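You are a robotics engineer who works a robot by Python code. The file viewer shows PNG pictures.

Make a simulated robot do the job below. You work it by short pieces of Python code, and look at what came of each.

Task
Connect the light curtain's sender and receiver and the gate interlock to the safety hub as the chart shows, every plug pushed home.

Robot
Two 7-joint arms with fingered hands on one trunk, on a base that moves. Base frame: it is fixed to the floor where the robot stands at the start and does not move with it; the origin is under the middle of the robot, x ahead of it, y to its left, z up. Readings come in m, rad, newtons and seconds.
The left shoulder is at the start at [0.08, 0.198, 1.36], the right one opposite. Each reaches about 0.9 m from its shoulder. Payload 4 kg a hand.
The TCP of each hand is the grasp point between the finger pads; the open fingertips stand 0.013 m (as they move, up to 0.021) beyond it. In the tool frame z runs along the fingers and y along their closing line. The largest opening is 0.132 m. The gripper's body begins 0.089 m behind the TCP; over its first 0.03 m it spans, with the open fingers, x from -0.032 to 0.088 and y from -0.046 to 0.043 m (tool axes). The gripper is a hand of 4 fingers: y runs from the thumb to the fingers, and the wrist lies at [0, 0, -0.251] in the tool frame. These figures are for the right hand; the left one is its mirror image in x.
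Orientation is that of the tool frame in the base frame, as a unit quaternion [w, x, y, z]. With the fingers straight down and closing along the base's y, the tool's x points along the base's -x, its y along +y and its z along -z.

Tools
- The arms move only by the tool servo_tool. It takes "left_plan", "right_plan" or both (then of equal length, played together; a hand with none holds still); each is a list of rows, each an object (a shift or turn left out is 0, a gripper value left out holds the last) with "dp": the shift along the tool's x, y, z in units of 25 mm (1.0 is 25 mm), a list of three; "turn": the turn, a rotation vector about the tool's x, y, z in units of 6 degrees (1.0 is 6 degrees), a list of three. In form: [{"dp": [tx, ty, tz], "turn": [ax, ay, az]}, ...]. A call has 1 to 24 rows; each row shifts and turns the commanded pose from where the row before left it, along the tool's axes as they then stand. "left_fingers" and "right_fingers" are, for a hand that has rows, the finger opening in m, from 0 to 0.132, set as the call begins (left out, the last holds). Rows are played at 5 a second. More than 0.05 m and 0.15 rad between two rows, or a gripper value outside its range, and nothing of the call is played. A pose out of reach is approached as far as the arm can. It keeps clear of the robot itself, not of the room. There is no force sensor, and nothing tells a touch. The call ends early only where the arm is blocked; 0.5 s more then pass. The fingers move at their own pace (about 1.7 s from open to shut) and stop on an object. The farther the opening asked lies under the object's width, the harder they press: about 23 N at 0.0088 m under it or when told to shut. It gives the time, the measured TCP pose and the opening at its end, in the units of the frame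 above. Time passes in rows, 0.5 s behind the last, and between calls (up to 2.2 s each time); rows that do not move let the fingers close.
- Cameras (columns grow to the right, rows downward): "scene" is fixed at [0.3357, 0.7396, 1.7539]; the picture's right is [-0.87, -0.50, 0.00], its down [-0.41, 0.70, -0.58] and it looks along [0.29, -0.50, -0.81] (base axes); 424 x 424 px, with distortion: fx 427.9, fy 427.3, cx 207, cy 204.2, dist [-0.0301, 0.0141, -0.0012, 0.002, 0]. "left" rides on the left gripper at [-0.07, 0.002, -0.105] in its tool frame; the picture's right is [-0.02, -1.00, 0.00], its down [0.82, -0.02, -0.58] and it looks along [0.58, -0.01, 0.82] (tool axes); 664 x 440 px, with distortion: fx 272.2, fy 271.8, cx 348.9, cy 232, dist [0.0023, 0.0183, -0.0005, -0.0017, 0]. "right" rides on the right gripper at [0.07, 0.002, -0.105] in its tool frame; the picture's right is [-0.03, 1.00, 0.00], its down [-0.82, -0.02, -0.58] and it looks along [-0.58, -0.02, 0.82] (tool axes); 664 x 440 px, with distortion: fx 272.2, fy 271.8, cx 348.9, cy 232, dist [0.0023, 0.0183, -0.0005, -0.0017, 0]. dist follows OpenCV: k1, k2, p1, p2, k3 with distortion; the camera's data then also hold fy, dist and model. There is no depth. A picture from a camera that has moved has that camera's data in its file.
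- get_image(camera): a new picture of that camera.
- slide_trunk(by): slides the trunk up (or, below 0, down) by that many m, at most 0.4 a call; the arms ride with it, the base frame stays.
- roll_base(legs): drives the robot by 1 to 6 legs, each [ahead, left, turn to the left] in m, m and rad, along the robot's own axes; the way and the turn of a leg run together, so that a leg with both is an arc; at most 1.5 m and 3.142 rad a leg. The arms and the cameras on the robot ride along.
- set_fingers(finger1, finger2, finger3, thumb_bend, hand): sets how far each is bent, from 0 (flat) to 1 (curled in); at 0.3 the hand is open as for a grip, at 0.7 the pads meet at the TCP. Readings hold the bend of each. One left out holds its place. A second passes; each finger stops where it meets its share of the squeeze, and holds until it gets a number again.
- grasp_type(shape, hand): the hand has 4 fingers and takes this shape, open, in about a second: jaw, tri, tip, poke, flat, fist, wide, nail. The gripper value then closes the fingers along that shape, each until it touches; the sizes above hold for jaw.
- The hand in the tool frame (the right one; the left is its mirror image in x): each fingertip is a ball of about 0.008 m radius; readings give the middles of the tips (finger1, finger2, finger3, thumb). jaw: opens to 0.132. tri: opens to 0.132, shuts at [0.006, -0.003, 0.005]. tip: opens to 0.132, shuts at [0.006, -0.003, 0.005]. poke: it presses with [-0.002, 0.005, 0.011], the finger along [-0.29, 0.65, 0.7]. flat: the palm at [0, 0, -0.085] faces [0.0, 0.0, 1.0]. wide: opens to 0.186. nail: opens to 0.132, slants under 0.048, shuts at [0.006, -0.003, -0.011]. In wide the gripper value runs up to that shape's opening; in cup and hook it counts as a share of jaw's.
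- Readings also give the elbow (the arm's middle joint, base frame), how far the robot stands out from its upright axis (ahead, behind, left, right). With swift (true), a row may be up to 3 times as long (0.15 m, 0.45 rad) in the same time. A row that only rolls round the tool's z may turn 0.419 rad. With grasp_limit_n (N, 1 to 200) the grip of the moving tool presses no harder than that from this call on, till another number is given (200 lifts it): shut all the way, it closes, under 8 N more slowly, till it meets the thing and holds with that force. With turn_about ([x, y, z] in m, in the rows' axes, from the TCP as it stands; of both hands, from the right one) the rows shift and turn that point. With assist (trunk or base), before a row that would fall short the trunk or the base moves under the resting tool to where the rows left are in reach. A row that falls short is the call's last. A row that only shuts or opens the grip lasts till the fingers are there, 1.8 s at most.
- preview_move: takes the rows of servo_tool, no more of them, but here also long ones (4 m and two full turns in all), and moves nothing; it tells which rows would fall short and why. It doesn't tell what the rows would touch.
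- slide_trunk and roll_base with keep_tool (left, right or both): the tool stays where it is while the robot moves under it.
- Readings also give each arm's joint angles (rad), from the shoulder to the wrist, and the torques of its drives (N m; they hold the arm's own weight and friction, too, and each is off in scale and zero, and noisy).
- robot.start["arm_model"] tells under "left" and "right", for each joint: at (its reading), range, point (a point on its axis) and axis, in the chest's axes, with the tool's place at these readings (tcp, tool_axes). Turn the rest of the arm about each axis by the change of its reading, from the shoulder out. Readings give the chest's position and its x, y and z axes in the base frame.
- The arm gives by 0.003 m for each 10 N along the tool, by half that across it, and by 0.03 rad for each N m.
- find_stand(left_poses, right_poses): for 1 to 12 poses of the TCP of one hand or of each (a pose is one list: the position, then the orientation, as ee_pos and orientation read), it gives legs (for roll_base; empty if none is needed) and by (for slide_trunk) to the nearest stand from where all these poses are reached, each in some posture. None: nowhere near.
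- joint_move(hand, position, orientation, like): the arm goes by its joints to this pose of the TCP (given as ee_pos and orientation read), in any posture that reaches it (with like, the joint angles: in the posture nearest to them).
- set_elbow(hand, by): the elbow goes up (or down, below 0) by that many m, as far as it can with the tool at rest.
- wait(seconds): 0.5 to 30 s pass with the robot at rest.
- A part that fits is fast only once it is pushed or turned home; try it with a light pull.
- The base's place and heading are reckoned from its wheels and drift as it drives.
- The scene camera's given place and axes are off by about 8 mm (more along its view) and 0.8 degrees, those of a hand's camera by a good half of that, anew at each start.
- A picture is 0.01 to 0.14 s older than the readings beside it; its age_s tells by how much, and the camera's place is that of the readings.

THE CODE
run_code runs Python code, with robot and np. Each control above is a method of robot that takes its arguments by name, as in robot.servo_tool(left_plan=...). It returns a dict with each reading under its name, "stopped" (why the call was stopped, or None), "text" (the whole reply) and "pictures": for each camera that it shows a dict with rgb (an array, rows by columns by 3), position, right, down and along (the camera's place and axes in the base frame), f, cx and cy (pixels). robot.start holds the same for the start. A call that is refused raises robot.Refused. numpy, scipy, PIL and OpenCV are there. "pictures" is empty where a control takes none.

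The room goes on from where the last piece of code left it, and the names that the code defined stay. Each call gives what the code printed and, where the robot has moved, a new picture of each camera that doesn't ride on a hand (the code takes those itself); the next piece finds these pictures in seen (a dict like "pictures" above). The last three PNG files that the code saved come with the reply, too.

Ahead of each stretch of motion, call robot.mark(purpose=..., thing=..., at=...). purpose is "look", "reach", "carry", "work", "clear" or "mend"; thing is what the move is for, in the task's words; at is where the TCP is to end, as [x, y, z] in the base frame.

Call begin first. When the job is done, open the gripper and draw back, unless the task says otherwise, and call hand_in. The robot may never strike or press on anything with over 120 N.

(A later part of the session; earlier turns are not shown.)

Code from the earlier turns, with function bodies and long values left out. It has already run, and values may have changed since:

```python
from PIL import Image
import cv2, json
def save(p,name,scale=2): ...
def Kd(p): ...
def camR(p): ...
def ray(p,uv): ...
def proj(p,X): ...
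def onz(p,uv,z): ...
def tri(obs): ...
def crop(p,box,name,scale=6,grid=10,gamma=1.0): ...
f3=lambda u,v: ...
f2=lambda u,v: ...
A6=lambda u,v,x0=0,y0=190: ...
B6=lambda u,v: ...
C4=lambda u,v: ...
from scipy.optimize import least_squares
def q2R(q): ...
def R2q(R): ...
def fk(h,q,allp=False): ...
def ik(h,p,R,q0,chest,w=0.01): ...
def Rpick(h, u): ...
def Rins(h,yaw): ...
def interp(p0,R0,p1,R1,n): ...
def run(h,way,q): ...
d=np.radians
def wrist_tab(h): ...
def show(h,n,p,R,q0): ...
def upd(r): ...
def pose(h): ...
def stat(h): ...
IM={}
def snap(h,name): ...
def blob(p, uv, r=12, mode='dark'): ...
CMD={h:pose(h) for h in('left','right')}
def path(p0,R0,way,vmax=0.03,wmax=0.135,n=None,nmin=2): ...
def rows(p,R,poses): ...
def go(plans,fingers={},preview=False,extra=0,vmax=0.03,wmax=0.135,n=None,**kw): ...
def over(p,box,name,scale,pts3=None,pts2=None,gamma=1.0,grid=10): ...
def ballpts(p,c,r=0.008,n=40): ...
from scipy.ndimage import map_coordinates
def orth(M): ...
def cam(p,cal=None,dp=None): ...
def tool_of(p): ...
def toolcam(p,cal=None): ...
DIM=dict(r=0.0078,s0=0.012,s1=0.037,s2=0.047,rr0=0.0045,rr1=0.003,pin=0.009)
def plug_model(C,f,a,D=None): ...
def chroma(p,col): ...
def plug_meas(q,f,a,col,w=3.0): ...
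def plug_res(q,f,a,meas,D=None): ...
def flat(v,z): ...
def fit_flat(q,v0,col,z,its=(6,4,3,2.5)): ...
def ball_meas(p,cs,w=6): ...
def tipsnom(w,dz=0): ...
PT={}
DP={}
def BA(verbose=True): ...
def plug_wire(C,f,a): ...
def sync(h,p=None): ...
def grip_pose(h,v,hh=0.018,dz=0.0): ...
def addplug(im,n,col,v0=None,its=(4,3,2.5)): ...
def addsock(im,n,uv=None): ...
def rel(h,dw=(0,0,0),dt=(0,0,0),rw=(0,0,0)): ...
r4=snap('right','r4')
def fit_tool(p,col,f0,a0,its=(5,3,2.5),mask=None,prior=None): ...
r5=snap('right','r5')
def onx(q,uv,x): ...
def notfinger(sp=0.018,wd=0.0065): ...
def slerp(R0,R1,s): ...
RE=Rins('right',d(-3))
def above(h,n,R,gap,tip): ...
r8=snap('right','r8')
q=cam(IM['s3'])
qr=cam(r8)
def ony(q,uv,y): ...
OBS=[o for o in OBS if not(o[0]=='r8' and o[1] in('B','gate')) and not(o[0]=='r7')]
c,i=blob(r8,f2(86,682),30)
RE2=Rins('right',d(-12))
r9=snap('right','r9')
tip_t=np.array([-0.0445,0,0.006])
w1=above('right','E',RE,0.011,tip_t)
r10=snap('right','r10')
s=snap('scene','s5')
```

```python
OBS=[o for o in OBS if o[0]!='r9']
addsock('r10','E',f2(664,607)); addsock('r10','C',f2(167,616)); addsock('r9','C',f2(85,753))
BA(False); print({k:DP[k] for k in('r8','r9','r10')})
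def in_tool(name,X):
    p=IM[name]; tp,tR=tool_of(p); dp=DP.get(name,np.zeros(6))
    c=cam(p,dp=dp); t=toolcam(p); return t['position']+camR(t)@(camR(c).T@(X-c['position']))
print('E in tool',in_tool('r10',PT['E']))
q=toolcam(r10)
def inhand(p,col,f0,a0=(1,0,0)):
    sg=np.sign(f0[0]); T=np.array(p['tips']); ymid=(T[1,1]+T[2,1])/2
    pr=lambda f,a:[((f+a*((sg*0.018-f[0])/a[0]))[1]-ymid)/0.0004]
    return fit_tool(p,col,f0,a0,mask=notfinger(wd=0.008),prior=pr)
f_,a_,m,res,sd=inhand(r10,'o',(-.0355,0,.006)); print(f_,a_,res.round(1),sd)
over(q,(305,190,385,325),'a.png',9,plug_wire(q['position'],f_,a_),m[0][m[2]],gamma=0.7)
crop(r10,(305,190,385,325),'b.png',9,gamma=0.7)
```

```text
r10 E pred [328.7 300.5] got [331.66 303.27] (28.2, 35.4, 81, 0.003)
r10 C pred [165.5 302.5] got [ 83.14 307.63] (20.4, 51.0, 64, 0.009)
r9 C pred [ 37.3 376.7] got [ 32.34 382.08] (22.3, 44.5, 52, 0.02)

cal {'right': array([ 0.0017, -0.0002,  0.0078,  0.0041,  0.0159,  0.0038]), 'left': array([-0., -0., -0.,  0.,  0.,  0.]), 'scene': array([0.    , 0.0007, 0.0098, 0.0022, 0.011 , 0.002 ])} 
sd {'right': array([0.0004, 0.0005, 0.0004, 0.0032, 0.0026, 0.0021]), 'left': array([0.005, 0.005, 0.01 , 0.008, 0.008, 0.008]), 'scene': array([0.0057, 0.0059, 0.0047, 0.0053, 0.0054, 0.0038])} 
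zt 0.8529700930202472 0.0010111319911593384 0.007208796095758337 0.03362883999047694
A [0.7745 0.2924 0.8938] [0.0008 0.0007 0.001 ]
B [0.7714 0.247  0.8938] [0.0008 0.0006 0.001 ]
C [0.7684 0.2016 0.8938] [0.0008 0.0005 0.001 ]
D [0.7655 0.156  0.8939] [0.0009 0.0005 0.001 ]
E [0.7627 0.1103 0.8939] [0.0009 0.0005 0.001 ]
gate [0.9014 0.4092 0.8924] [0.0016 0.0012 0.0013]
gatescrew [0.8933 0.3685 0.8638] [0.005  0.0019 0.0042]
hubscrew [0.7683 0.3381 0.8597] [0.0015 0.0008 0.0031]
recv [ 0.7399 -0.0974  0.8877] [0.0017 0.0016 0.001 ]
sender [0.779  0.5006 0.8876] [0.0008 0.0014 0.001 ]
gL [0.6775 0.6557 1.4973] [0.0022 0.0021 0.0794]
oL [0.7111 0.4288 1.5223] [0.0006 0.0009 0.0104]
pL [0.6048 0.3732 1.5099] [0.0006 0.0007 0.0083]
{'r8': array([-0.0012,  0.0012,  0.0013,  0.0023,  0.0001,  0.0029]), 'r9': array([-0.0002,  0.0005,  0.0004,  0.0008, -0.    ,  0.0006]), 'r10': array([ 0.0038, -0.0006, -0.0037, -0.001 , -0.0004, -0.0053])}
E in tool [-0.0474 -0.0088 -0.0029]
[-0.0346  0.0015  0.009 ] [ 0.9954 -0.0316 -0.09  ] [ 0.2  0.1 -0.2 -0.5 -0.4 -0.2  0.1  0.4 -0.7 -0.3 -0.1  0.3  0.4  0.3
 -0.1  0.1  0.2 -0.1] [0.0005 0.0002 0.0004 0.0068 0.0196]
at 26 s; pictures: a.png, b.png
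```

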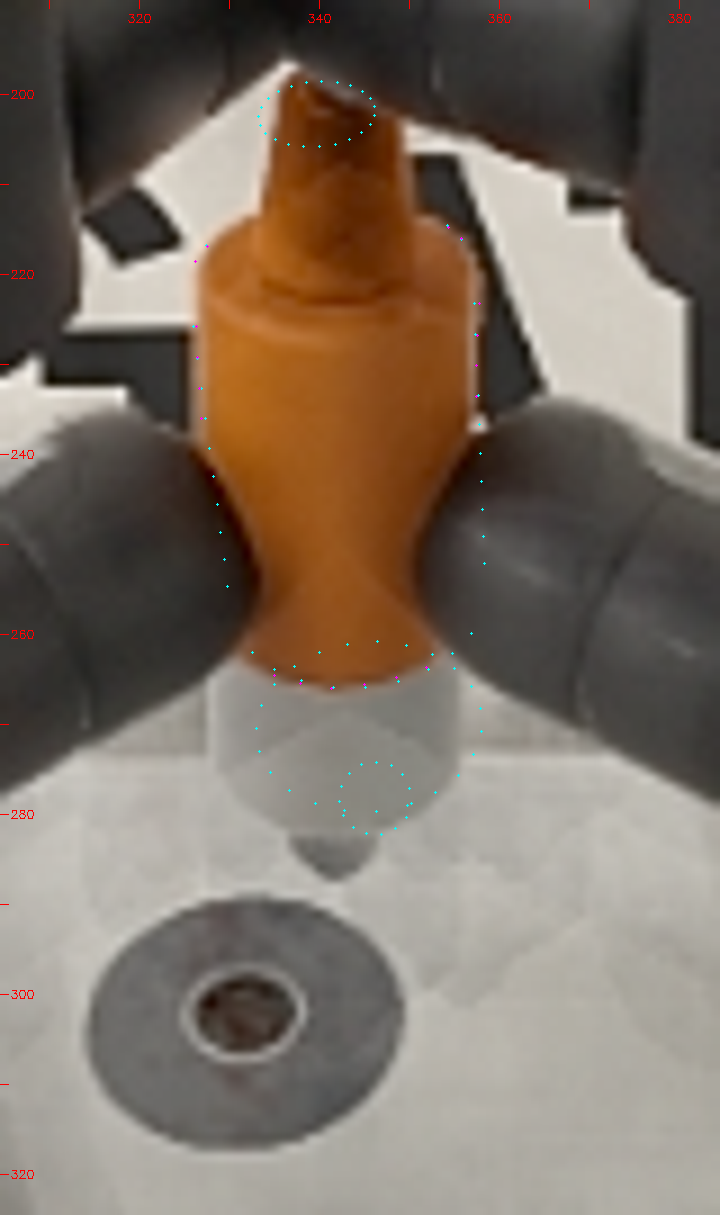

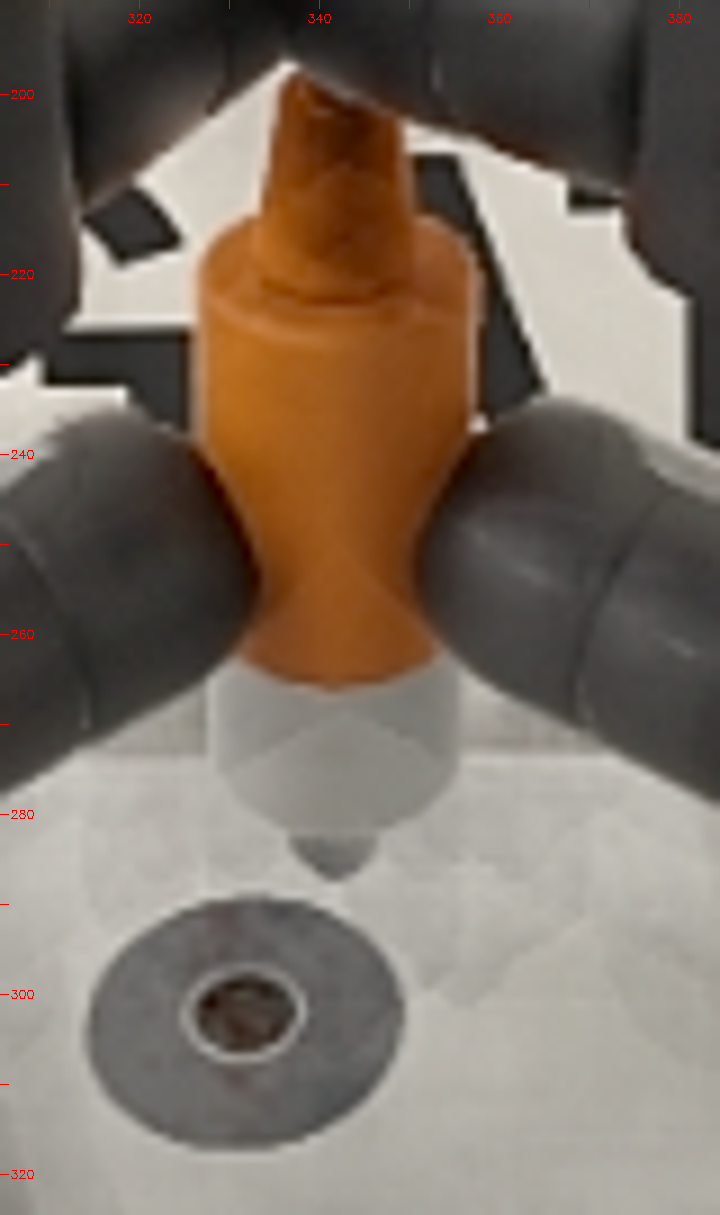

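```python
OBS=[o for o in OBS if o[0]!='r9']
OBS=[(a,'B',c) if (a,b)==('r10','C') else (a,b,c) for a,b,c in OBS]
DP.pop('r9',None); BA(); 
print('E in tool',in_tool('r10',PT['E']))
crop(r5,(305,190,385,325),'a.png',9,gamma=0.7)
def onzt(q,uv,z):
    o,v=ray(q,uv); return o+v*(z-o[2])/v[2]
q=toolcam(r10)
for z in(0.006,0.007,0.008): print(z,onzt(q,(341.7,282.7),z))
f_,a_,m,res,sd=fit_tool(r4,'o',(-.0357,0,.0056),(1,0,0),prior=lambda f,a:[a[2]/.003]); print(f_,a_,sd)
```

```text
r1 E [-0.13  0.01]; r1 D [0.   0.05]; r1 C [0.05 0.02]; r1 B [-0.06 -0.  ]; r1 A [ 0.03 -0.12]; r0 recv [-0.  0.]; s0 A [-0.01 -0.01]; s0 B [0.02 0.07]; s0 C [0.04 0.04]; s0 D [ 0.02 -0.  ]; s0 E [-0.04 -0.01]; s0 recv [0. 0.]; s0 gate [-0.04 -0.1 ]; s0 sender [0.03 0.1 ]; r0 E [-0.07 -0.03]; r0 D [0.07 0.02]; r2 sender [ 0.07 -0.07]; r2 gate [ 0.02 -0.  ]; r2 hubscrew [-0.17 -0.01]; s0 hubscrew [ 0.12 -0.3 ]; r2 gatescrew [0.07 0.02]; r1 gatescrew [-0.17  0.22]; r3 sender [-0.08  0.05]; r3 hubscrew [0.13 0.03]; r8 D [-0.07 -0.05]; r8 A [0.03 0.04]; r10 E [-0.02  0.05]; r10 B [ 0.   -0.08]; r2 oL plug 0.02 0.13; r2 pL plug 0.04 0.27; r1 pL plug 0.07 0.3; s0 oL plug 0.03 0.17; s0 pL plug -0.01 0.2; s0 gL plug 0.04 0.16; r3 oL plug 0.01 0.16; r3 pL plug -0.08 0.16; r2 ball mm -0.04 0.28; r2 ball mm -0.12 0.26; r2 ball mm -0.19 0.18; r2 ball mm -0.0 0.37; r1 ball mm 0.2 0.21; r1 ball mm 0.38 0.82; r1 ball mm 0.06 0.26; r1 ball mm 0.14 0.28; 
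cal {'right': array([0.0021, 0.0004, 0.0078, 0.0092, 0.0131, 0.    ]), 'left': array([-0.,  0.,  0.,  0.,  0.,  0.]), 'scene': array([ 0.0039, -0.0003,  0.0061,  0.001 ,  0.0062, -0.0016])} 
sd {'right': array([0.0004, 0.0005, 0.0004, 0.0031, 0.0026, 0.0021]), 'left': array([0.005, 0.005, 0.01 , 0.008, 0.008, 0.008]), 'scene': array([0.0057, 0.0059, 0.0048, 0.0053, 0.0053, 0.0038])} 
zt 0.8511882271437987 0.0010317971613757826 0.007237429778683668 0.0337614582149076
A [0.7774 0.2929 0.89  ] [0.0009 0.0007 0.001 ]
B [0.7746 0.247  0.89  ] [0.0008 0.0006 0.001 ]
C [0.7718 0.2011 0.89  ] [0.0009 0.0005 0.001 ]
D [0.769  0.1552 0.89  ] [0.0009 0.0005 0.001 ]
E [0.7663 0.1093 0.89  ] [0.001  0.0006 0.001 ]
gate [0.9042 0.4109 0.8907] [0.0017 0.0012 0.0013]
gatescrew [0.9018 0.3713 0.8567] [0.0052 0.002  0.0044]
hubscrew [0.7697 0.3386 0.8579] [0.0016 0.0007 0.0031]
recv [ 0.7434 -0.0989  0.8854] [0.0018 0.0017 0.001 ]
sender [0.78   0.5026 0.8854] [0.0008 0.0015 0.001 ]
gL [0.6769 0.6582 1.5024] [0.0022 0.0021 0.0795]
oL [0.7117 0.4295 1.524 ] [0.0006 0.0009 0.0105]
pL [0.6051 0.3733 1.5088] [0.0006 0.0007 0.0082]
{'r0': array([-0.0027, -0.0022,  0.    ,  0.    ,  0.    , -0.0005]), 'r1': array([-0.0009,  0.0001,  0.0006,  0.0003,  0.0009, -0.0004]), 'r10': array([ 0.0003,  0.0002,  0.0002,  0.0007, -0.0004, -0.0006]), 'r2': array([-0.0001,  0.    , -0.0007, -0.0003,  0.0003,  0.0013]), 'r3': array([ 0.0004, -0.0006, -0.    ,  0.0002, -0.0009, -0.0004]), 'r8': array([ 0.0002,  0.0004, -0.    , -0.0001, -0.0002,  0.0003]), 's0': array([-0., -0., -0., -0.,  0., -0.])}
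E in tool [-0.0552 -0.0067  0.0042]
0.006 [-0.0409 -0.0006  0.006 ]
0.007 [-0.0419 -0.0007  0.007 ]
0.008 [-0.0429 -0.0007  0.008 ]
[-0.0364 -0.002   0.007 ] [ 1.     -0.002  -0.0008] [0.0002 0.0001 0.0003 0.004  0.003 ]
at 26 s; pictures: a.png
```

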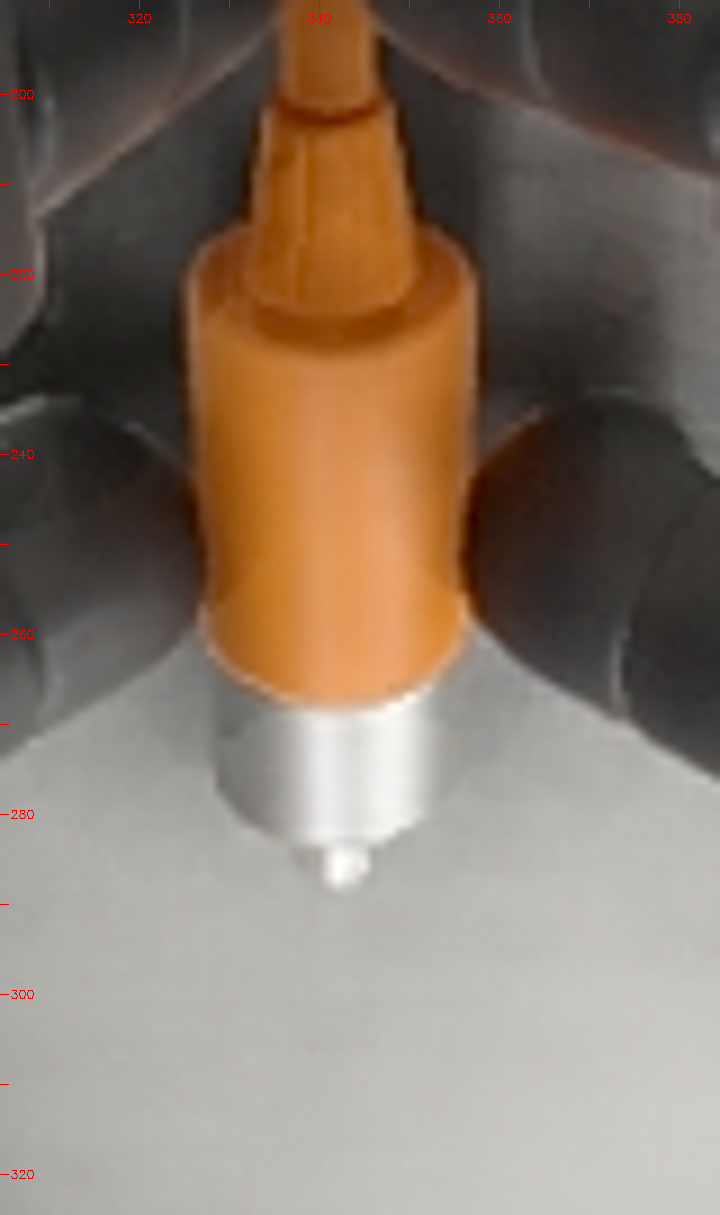

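```python
r=go({'right':[rel('right',dt=(-0.0065,-0.0061,-0.003))]},n=3)
r11=snap('right','r11')
def ring_in_tool(p,n,uv=None,zface=None):
    q=cam(p); u=proj(q,PT[n]) if uv is None else uv; return in_tool_p(p,PT[n]),u
def in_tool_p(p,X):
    c=cam(p); t=toolcam(p); return t['position']+camR(t)@(camR(c).T@(X-c['position']))
def ring(X,R=np.eye(3),r=0.01,n=36):
    t=np.linspace(0,2*np.pi,n); return X+r*np.c_[np.cos(t),np.sin(t),0*t]@R.T
print(in_tool_p(r11,PT['E']))
over(cam(r11),(305,230,385,325),'a.png',10,np.vstack([ring(PT['E']),ring(PT['E'],r=.00325,n=12)]),gamma=0.7)
```

```text
right err mm [ 1.5  0.9 -1.5] deg [0.   0.   0.41]
right t 26.6 p [0.7593 0.11   0.9387] z [ 0.999  -0.0452 -0.    ] x [0. 0. 1.] w 0.0002 
  q [-0.545, -0.576, 0.62, 1.264, 1.005, 0.742, 0.262] tau [0.01, 4.03, 8.72, 6.59, -0.52, 0.22, 0.0] elbow [0.2619, -0.0266, 1.0498] chest [0.2257, 0.1973, 1.359] 
  tips [[0.018, 0.0056, 0.0042], [-0.0189, 0.0133, 0.0061], [-0.0178, -0.0121, 0.0053], [0.0175, -0.0037, 0.0053]] [0.71, 0.67, 0.67, 0.7]
[-0.0472 -0.0011  0.007 ]
at 27 s; pictures: scene, a.png
```

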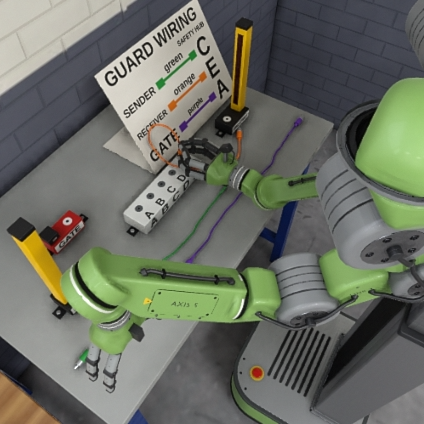

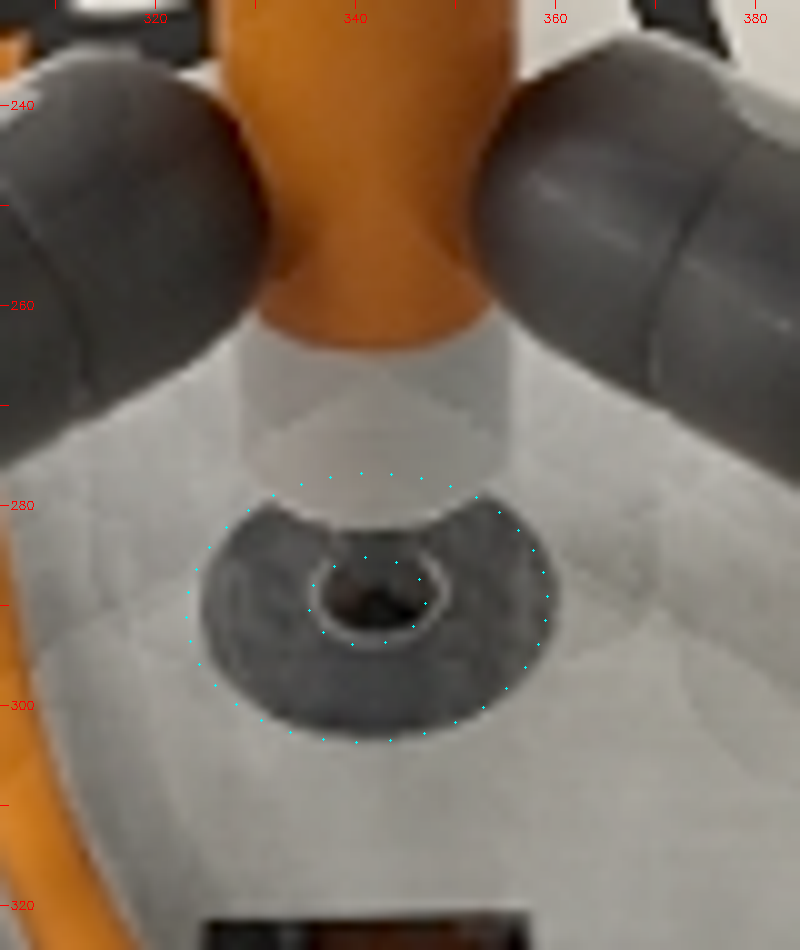

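```python
robot.mark(purpose='work',thing="the orange plug, pushed home in socket E",at=[0.7595,0.110,0.925])
r=go({'right':[rel('right',dw=(0,0,-0.007))]},n=3)
r12=snap('right','r12'); print(in_tool_p(r12,PT['E']))
over(cam(r12),(305,195,385,315),'a.png',9,np.vstack([ring(PT['E']),ring(PT['E'],r=.00325,n=12)]),gamma=0.7)
```

```text
right err mm [ 1.  -0.2  0.5] deg [ 0.16 -0.17  0.25]
right t 27.5 p [0.7588 0.1089 0.9337] z [ 0.9988 -0.0481  0.0028] x [-0.0029 -0.0028  1.    ] w 0.0002 
  q [-0.545, -0.562, 0.602, 1.253, 0.983, 0.75, 0.286] tau [-0.24, 2.77, 6.68, 4.86, -0.17, 0.11, 0.06] elbow [0.2634, -0.0249, 1.0525] chest [0.2251, 0.1973, 1.3591] 
  tips [[0.018, 0.0056, 0.0042], [-0.018, 0.0122, 0.005], [-0.0178, -0.0121, 0.0053], [0.0175, -0.0037, 0.0053]] [0.71, 0.68, 0.68, 0.7]
[-0.0429  0.      0.0082]
at 28 s; pictures: scene, a.png
```

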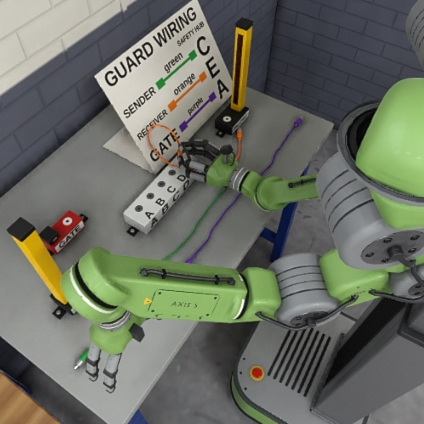

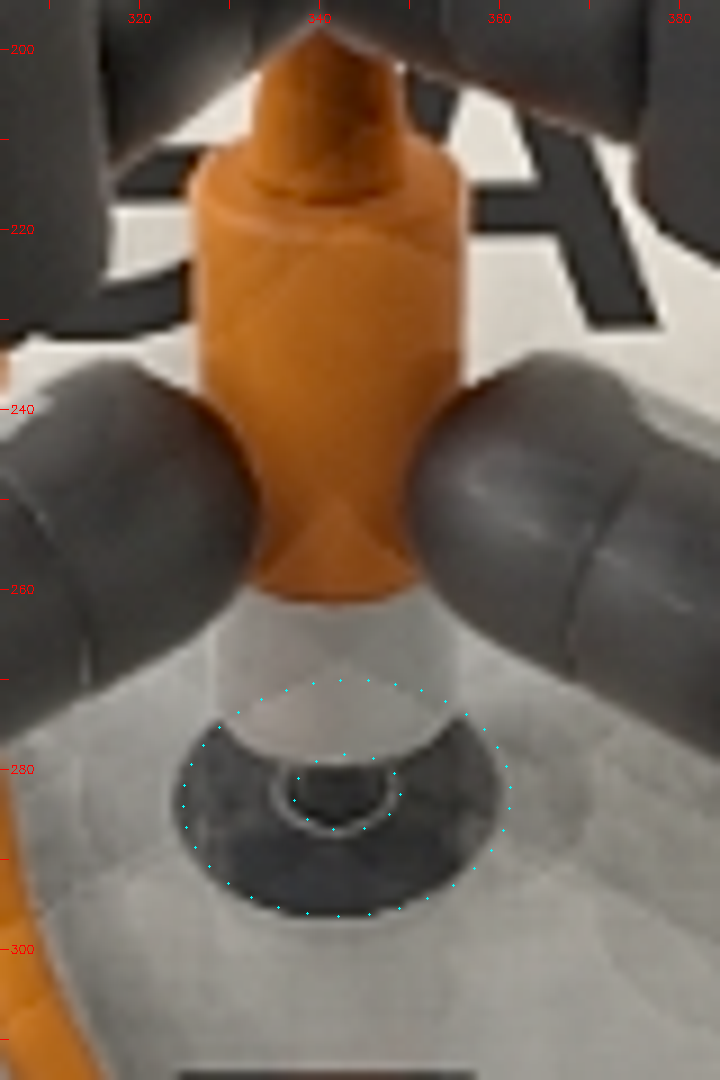

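```python
def vedge(p,u,v0,w=2.5,ch=None,sign=None):
    g=cv2.cvtColor(p['rgb'],cv2.COLOR_RGB2GRAY).astype(np.float32) if ch is None else chroma(p,ch)
    t=np.arange(v0-w,v0+w,.1); v=np.mean([map_coordinates(g,[t,0*t+u+k],order=3) for k in(-1,0,1)],0); gr=np.gradient(v)
    return t[np.argmax(np.abs(gr) if sign is None else gr*sign)]
def width(p,col,v0,u0=341.5):
    ch=chroma(p,col); t=np.arange(u0-22,u0+22,.05); v=np.mean([map_coordinates(ch,[0*t+v0+k,t],order=1) for k in(-2,-1,0,1,2)],0)
    i=np.where(v>0.5*np.percentile(v,80))[0]; return round(t[i[-1]]-t[i[0]],2),round((t[i[-1]]+t[i[0]])/2,2)
def feats(q,f,a):
    C=q['position']; v=C-f; v-=a*(v@a); e1=v/np.linalg.norm(v); e2=np.cross(a,e1); r=DIM['r']
    P=proj(q,[f+a*DIM['s1']+r*e1,f+a*DIM['s0']+r*e1,f+r*.96*e1,f+a*(DIM['s1']-.003)+r*e2,f+a*(DIM['s1']-.003)-r*e2,f+a*DIM['s1']-r*(e1*.7+e2*.714)])
    return np.array([P[0,1],P[1,1],P[2,1],abs(P[3,0]-P[4,0]),P[5,1]])
q=toolcam(r5); ref=feats(q,np.array([-.036,0,.0066]),np.array([1.,0,0])); print(ref)
M={}
for n,cr,ca,cb,far in[('r5',229,268.3,283.3,215.8),('r10',227.3,266,282.3,214.3),('r11',225,264.5,282.4,None),('r12',221,261.5,279.7,210.3)]:
    p=IM[n]; M[n]=np.array([cr,vedge(p,341.5,ca,ch='o',sign=-1),cb,width(p,'o',cr+1)[0],far or np.nan]); print(n,M[n],width(p,'o',cr+1))
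for n in('r10','r12'):
    def fn(x): return (feats(q,np.array([x[0],0,x[1]]),np.array([np.cos(x[2]),0,np.sin(x[2])]))-ref-(M[n]-M['r5']))/[.4,.3,.4,.3,.5]
    r=least_squares(fn,[-.036,.0066,0],x_scale=[.001,.001,.02]); print(n,r.x,np.degrees(r.x[2]),r.fun,np.sqrt(np.diag(np.linalg.inv(r.jac.T@r.jac))))
s=snap('scene','s6'); crop(s,(160,125,220,180),'a.png',18,gamma=0.6); crop(r12,(280,120,400,260),'b.png',7,gamma=0.6)
```

```text
[230.5857 269.1992 284.8466  31.0892 216.4075]
r5 [229.   268.   283.3   30.85 215.8 ] (np.float64(30.85), np.float64(341.63))
r10 [227.3 265.9 282.3  30.6 214.3] (np.float64(30.6), np.float64(341.55))
r11 [225.   264.6  282.4   30.15    nan] (np.float64(30.15), np.float64(340.63))
r12 [221.  261.5 279.7  30.6 210.3] (np.float64(30.6), np.float64(340.8))
r10 [-0.036   0.0076  0.0133] 0.7620451520589486 [-0.6873  1.363  -1.2474 -0.0879  0.1629] [0.0006 0.0006 0.014 ]
r12 [-0.0345  0.0076  0.0802] 4.593772096437699 [-0.9345  2.4057 -1.8407 -0.8129 -0.5218] [0.0006 0.0006 0.0154]
at 28 s; pictures: a.png, b.png
```

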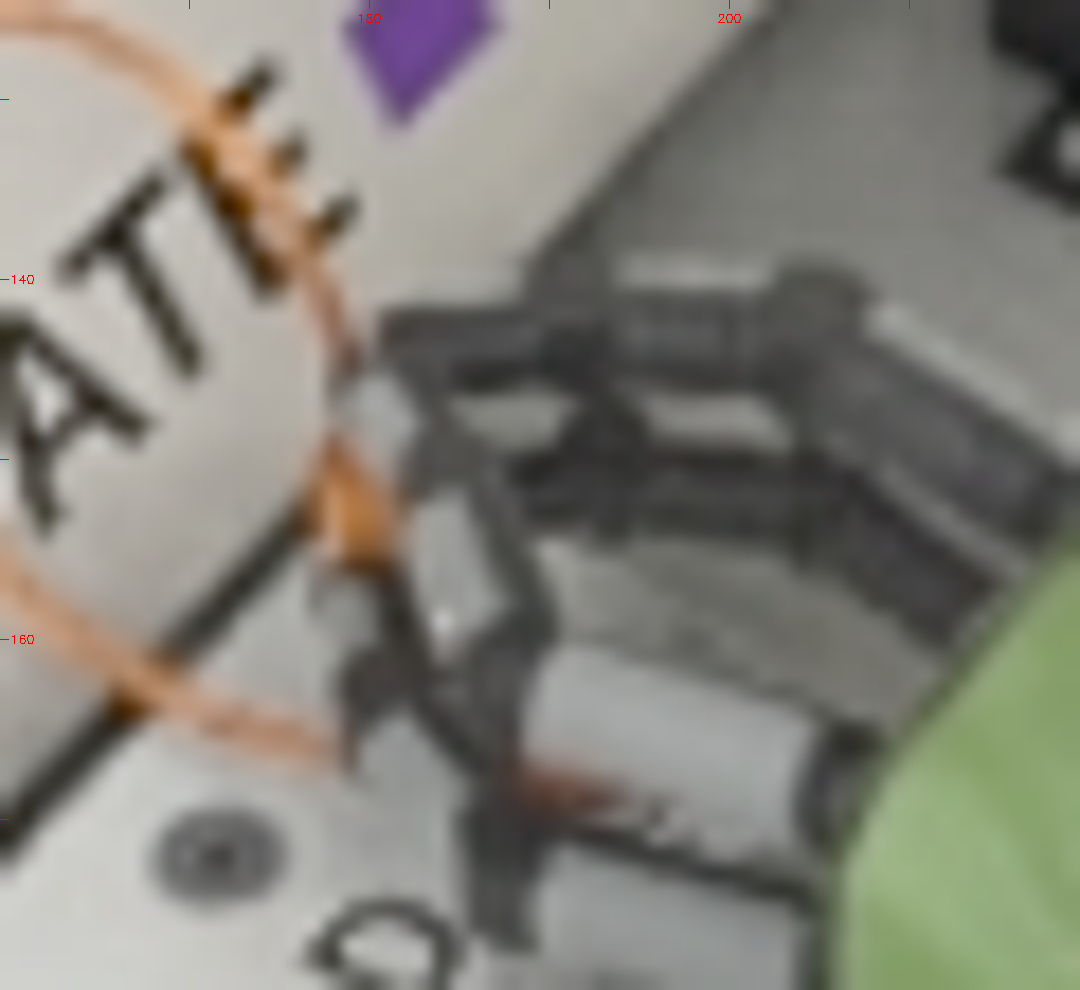

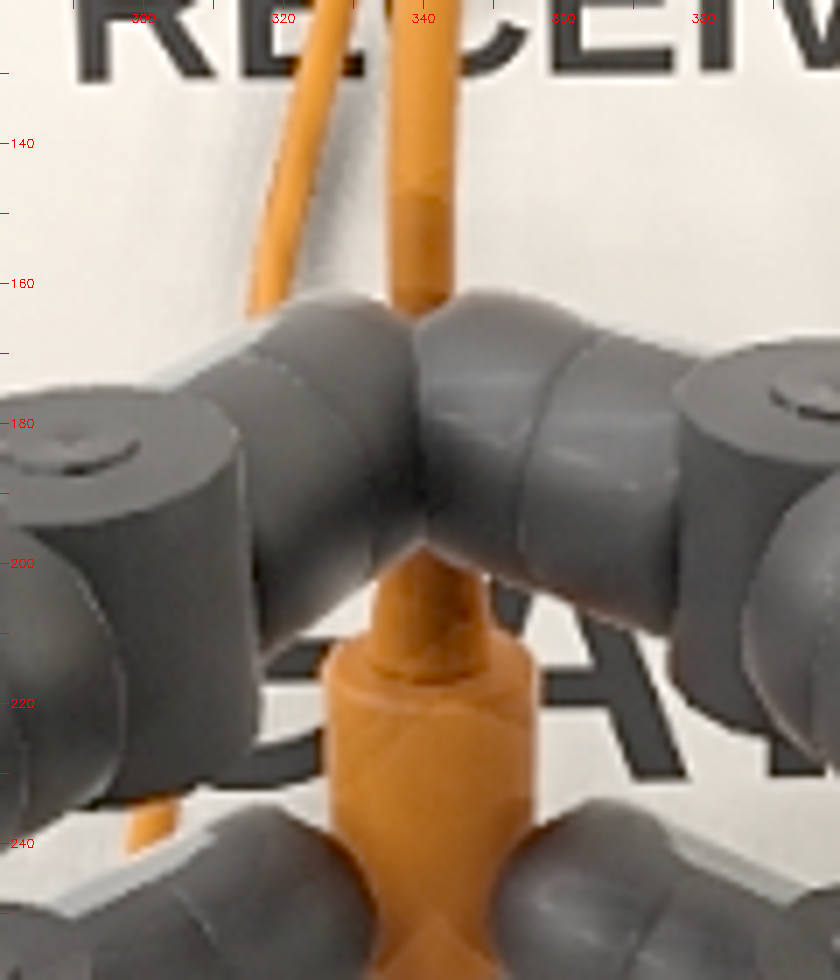

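```python
def avgsnap(h,n=6):
    ps=[robot.get_image(camera=h)['pictures'][h] for i in range(n)]; p=dict(ps[-1]); p['rgb']=np.mean([x['rgb'] for x in ps],0).round().astype(np.uint8); p['cam']=h; return p
pa=avgsnap('right')
def enh(p,box,lo,hi,scale=20):
    x0,y0,x1,y1=box; a=p['rgb'][y0:y1,x0:x1].astype(float); a=np.clip((a-lo)/(hi-lo),0,1)*255
    return cv2.resize(a.astype(np.uint8),None,fx=scale,fy=scale,interpolation=cv2.INTER_CUBIC)
Image.fromarray(np.hstack([enh(r11,(325,270,360,305),0,80),enh(pa,(325,270,360,305),0,70)])).save('a.png')
```

```text
at 28 s; pictures: a.png
```

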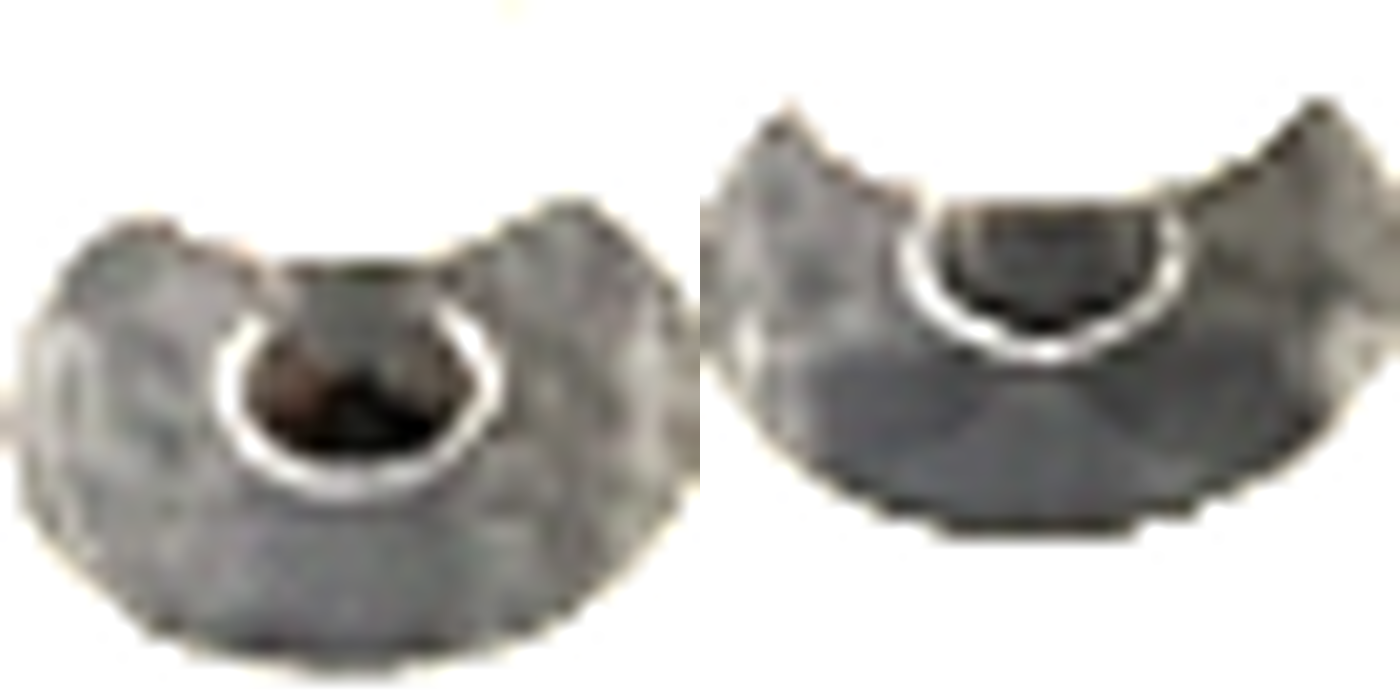

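```python
r=go({'right':[rel('right',dt=(-0.005,0,-0.0015))]},n=3)
r13=snap('right','r13'); print(in_tool_p(r13,PT['E']))
over(cam(r13),(305,195,385,315),'a.png',9,np.vstack([ring(PT['E'])]),gamma=0.6)
```

```text
right err mm [ 0.3  0.9 -1.8] deg [-0.08  0.    0.16]
right t 28.6 p [0.7566 0.1101 0.9264] z [ 0.9988 -0.0495  0.    ] x [0.     0.0014 1.    ] w 0.0002 
  q [-0.55, -0.552, 0.586, 1.241, 0.967, 0.763, 0.3] tau [0.15, 3.24, 7.95, 5.57, -0.23, 0.08, 0.01] elbow [0.2641, -0.0231, 1.0501] chest [0.2256, 0.1967, 1.3593] 
  tips [[0.018, 0.0056, 0.0042], [-0.0177, 0.0082, 0.0036], [-0.0176, -0.0075, 0.0037], [0.0175, -0.0037, 0.0053]] [0.71, 0.7, 0.7, 0.7]
[-0.0359 -0.0004  0.0107]
at 29 s; pictures: scene, a.png
```

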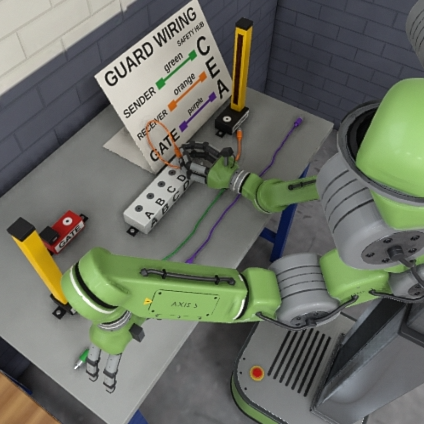

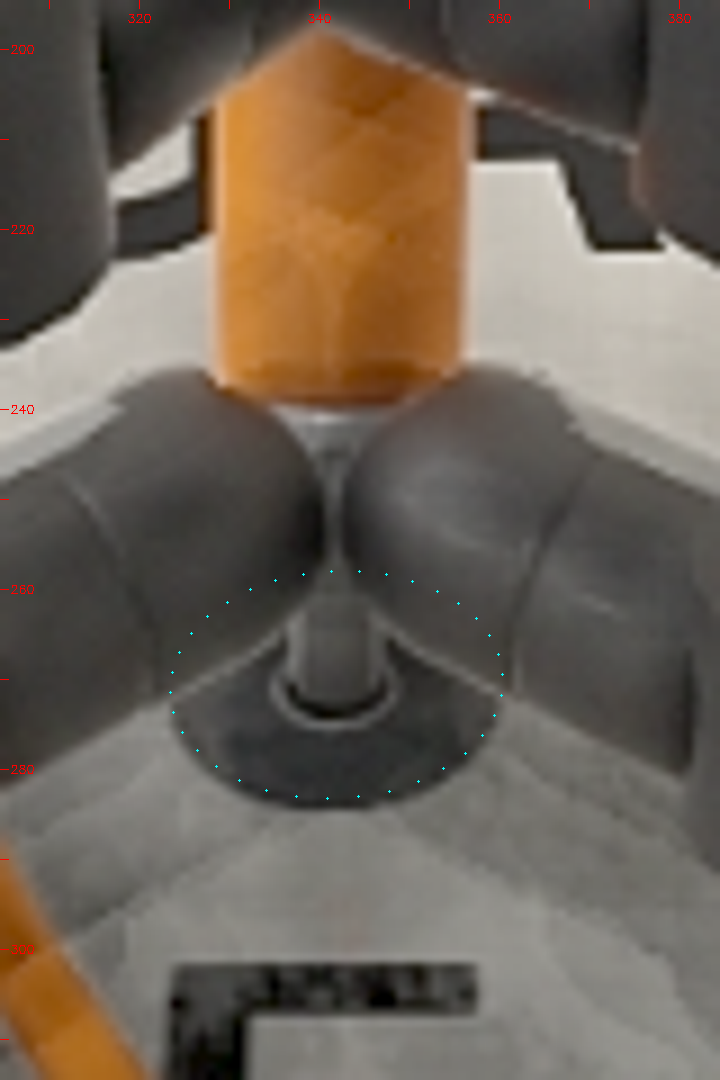

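```python
s=snap('scene','s7'); crop(s,(140,110,220,185),'a.png',14,gamma=0.6); r14=snap('right','r14'); save(r14,'r.png')
Image.fromarray(enh(avgsnap('right'),(315,190,370,290),0,160,10)).save('b.png')
print(width(r14,'o',215),width(r14,'o',230))
```

```text
(np.float64(28.35), np.float64(342.53)) (np.float64(28.55), np.float64(342.38))
at 29 s; pictures: a.png, r.png, b.png
```

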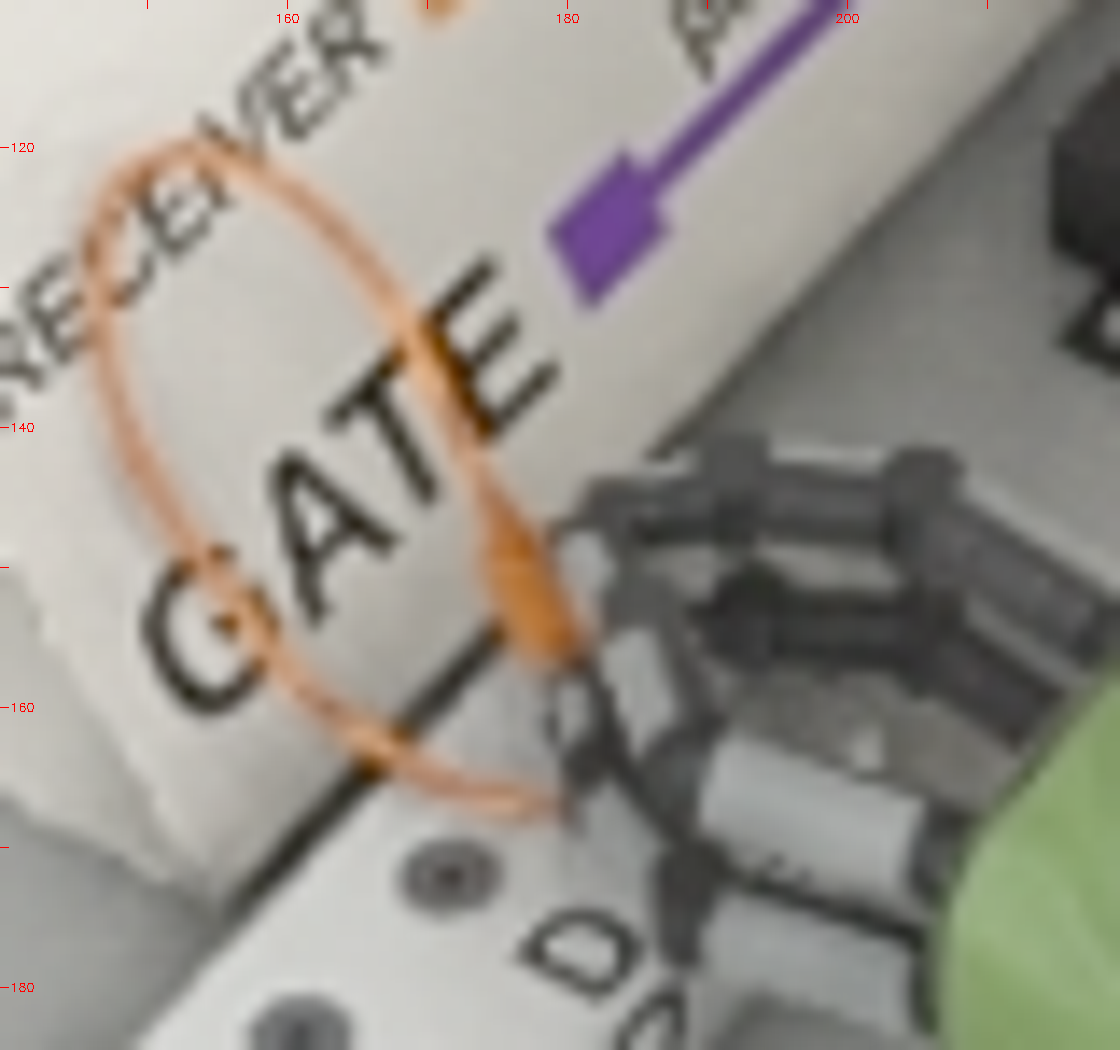

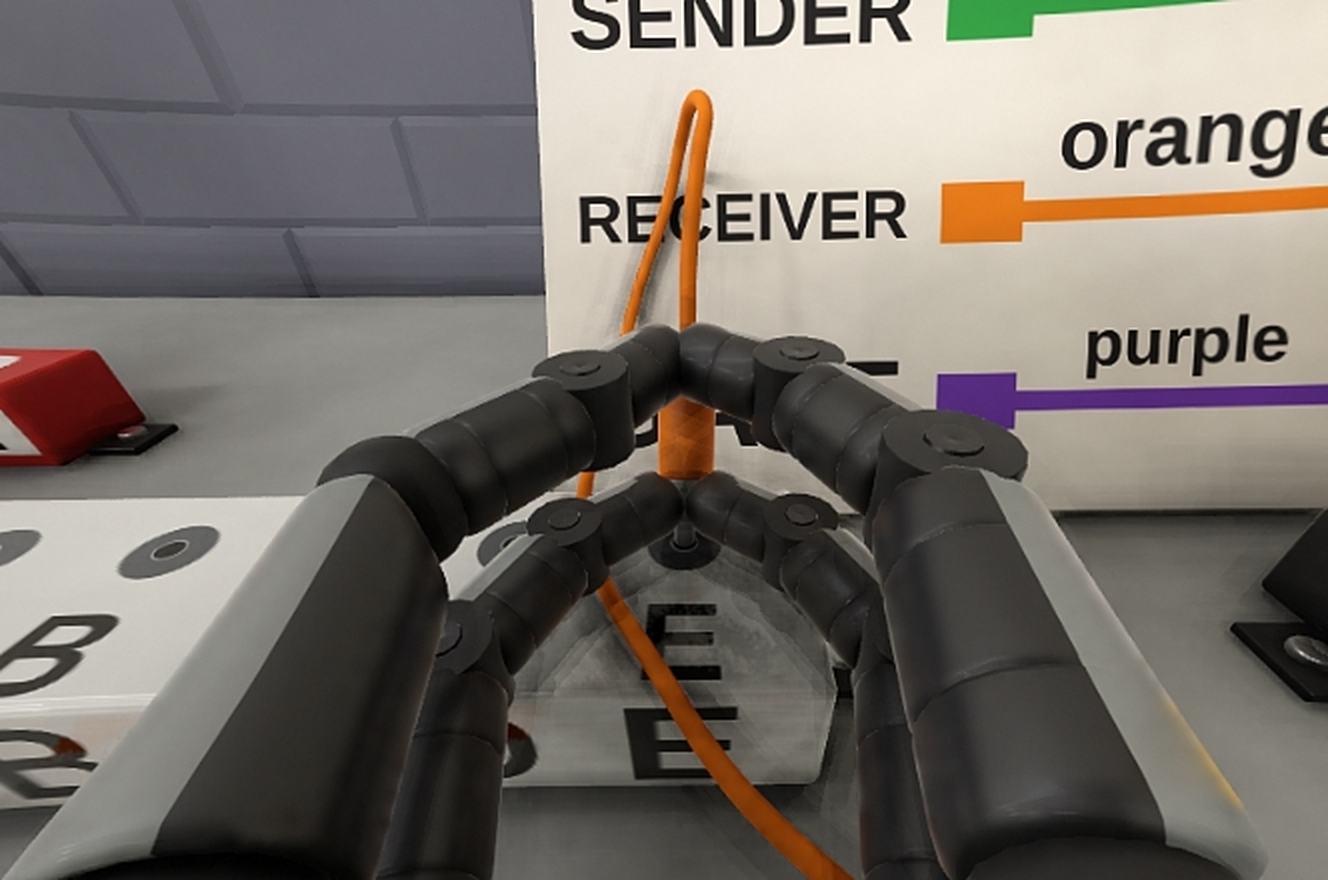

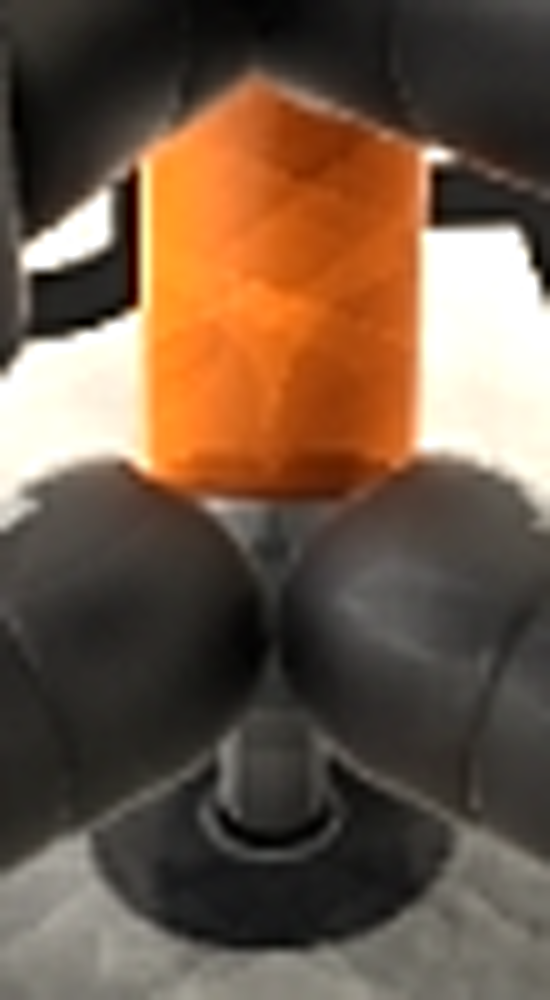

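```python
q=toolcam(r14); print(in_tool_p(r14,PT['E']),in_tool_p(r13,PT['E']),tool_of(r14)[0],pose('right')[0])
Et=(in_tool_p(r14,PT['E'])+in_tool_p(r13,PT['E']))/2
print('hole px pred',proj(q,Et),'ring',width(r14,'o',225),vedge(r14,342,239.5,ch='o',sign=-1))
for th in(15,20,25,30):
    a=np.array([np.cos(d(th)),0,np.sin(d(th))]); f=Et+[0.001,0,0]+a*0.0062; print(th,feats(q,f,a)-ref+M['r5'])
qs=cam(IM['s7']); tp,tR=tool_of(r14)
W=[]
for th in(15,25):
    a=tR@np.array([np.cos(d(th)),0,np.sin(d(th))]); f=PT['E']+[0,0,.001]+a*.0062; W.append(plug_model(qs['position'],f,a)[0])
over(qs,(160,135,195,170),'a.png',28,W[0],proj(qs,W[1]),gamma=.6)
```

```text
[-0.036  -0.0004  0.0107] [-0.0359 -0.0004  0.0107] [0.7556 0.1094 0.9259] [0.7566 0.1101 0.9264]
hole px pred [341.9353 269.9557] ring (np.float64(28.45), np.float64(342.38)) 239.29999999999987
15 [197.416  243.0266 262.4649  29.0748 193.274 ]
20 [194.7853 240.8147 260.9399  28.4208 192.9979]
25 [192.8883 238.8612 259.4717  27.7806 193.3179]
30 [191.6914 237.1768 258.073   27.159  194.1883]
at 29 s; pictures: a.png
```

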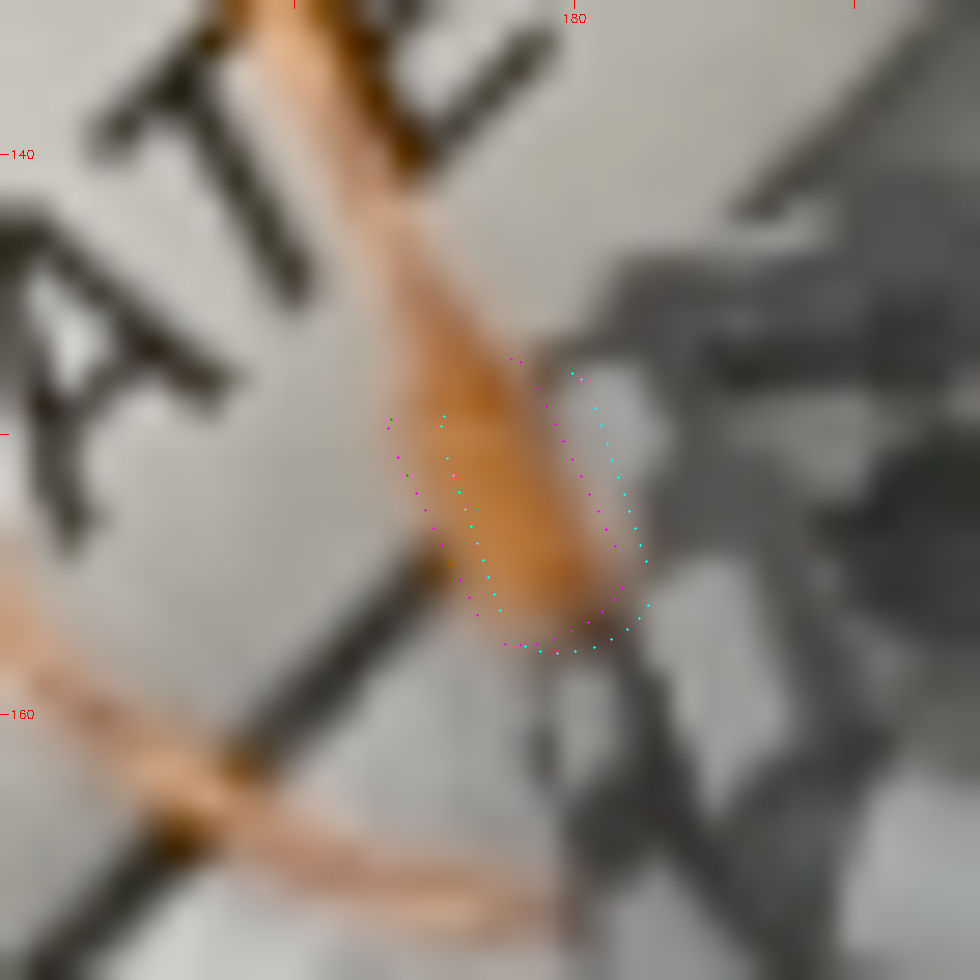

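```python
p,R=CMD['right']; Bw=p+R@np.array([-0.035,-0.0002,0.0105])
th=d(24); Rg=R@np.array([[np.cos(th),0,-np.sin(th)],[0,1,0],[np.sin(th),0,np.cos(th)]]); print(Rg)
robot.mark(purpose='mend',thing="the orange plug that slipped at socket E",at=(Bw-Rg@[-0.0492,0,0.0045]).tolist())
r=go({'right':[(Bw-Rg@[-0.0492,0,0.0125],Rg)]},{'right':0.03},wmax=0.09)
r15=snap('right','r15'); q=toolcam(r15); print(in_tool_p(r15,PT['E']))
f_,a_,m,res,sd=fit_tool(r15,'o',(-.043,0,.0125),(1,0,0)); print(f_,a_,res.round(1),sd)
over(q,(280,160,410,310),'a.png',7,plug_wire(q['position'],f_,a_),gamma=.7)
```

```text
[[ 0.4062 -0.0523  0.9123]
 [-0.0213 -0.9986 -0.0478]
 [ 0.9135  0.     -0.4067]]
right err mm [-0.6 -2.1 -2.9] deg [-0.13 -0.33  0.46]
right t 30.4 p [0.7748 0.1063 0.9403] z [ 0.915  -0.0414 -0.4014] x [ 0.4011 -0.0159  0.9159] w 0.0306 
  q [-0.461, -0.874, 1.264, 1.077, 2.019, 0.668, -0.66] tau [-0.08, 3.77, 11.25, 6.8, -0.4, -0.5, -0.01] elbow [0.2739, -0.0161, 1.1103] chest [0.226, 0.1974, 1.3587] 
  tips [[0.0181, 0.0233, 0.0042], [-0.018, 0.0227, 0.0048], [-0.0172, -0.023, 0.0049], [0.0184, -0.0223, 0.005]] [0.61, 0.61, 0.61, 0.61]
[-0.0505 -0.0016  0.0118]
[-0.043   0.      0.0125] [1. 0. 0.] [] [0.01 0.01 0.01 0.2  0.2 ]
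at 30 s; pictures: scene, a.png
```

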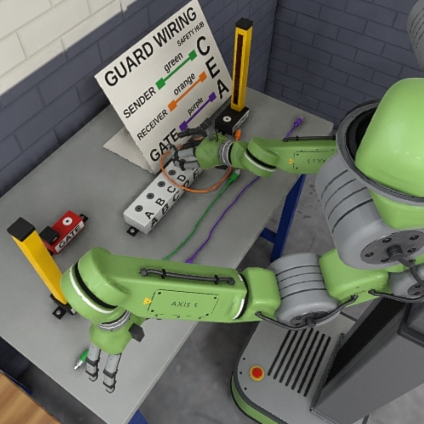

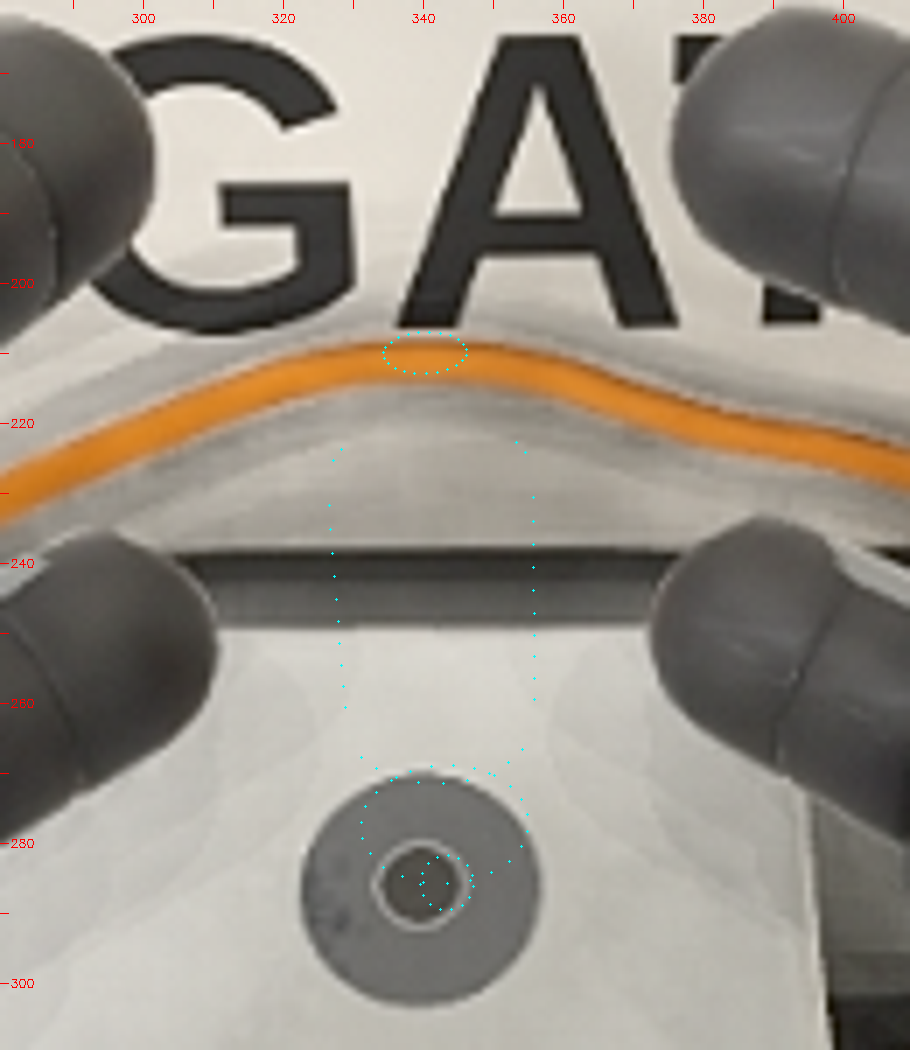

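```python
save(r15,'r.png'); s=snap('scene','s8'); crop(s,(135,90,275,215),'a.png',8,gamma=0.7)
```

```text
at 30 s; pictures: r.png, a.png
```

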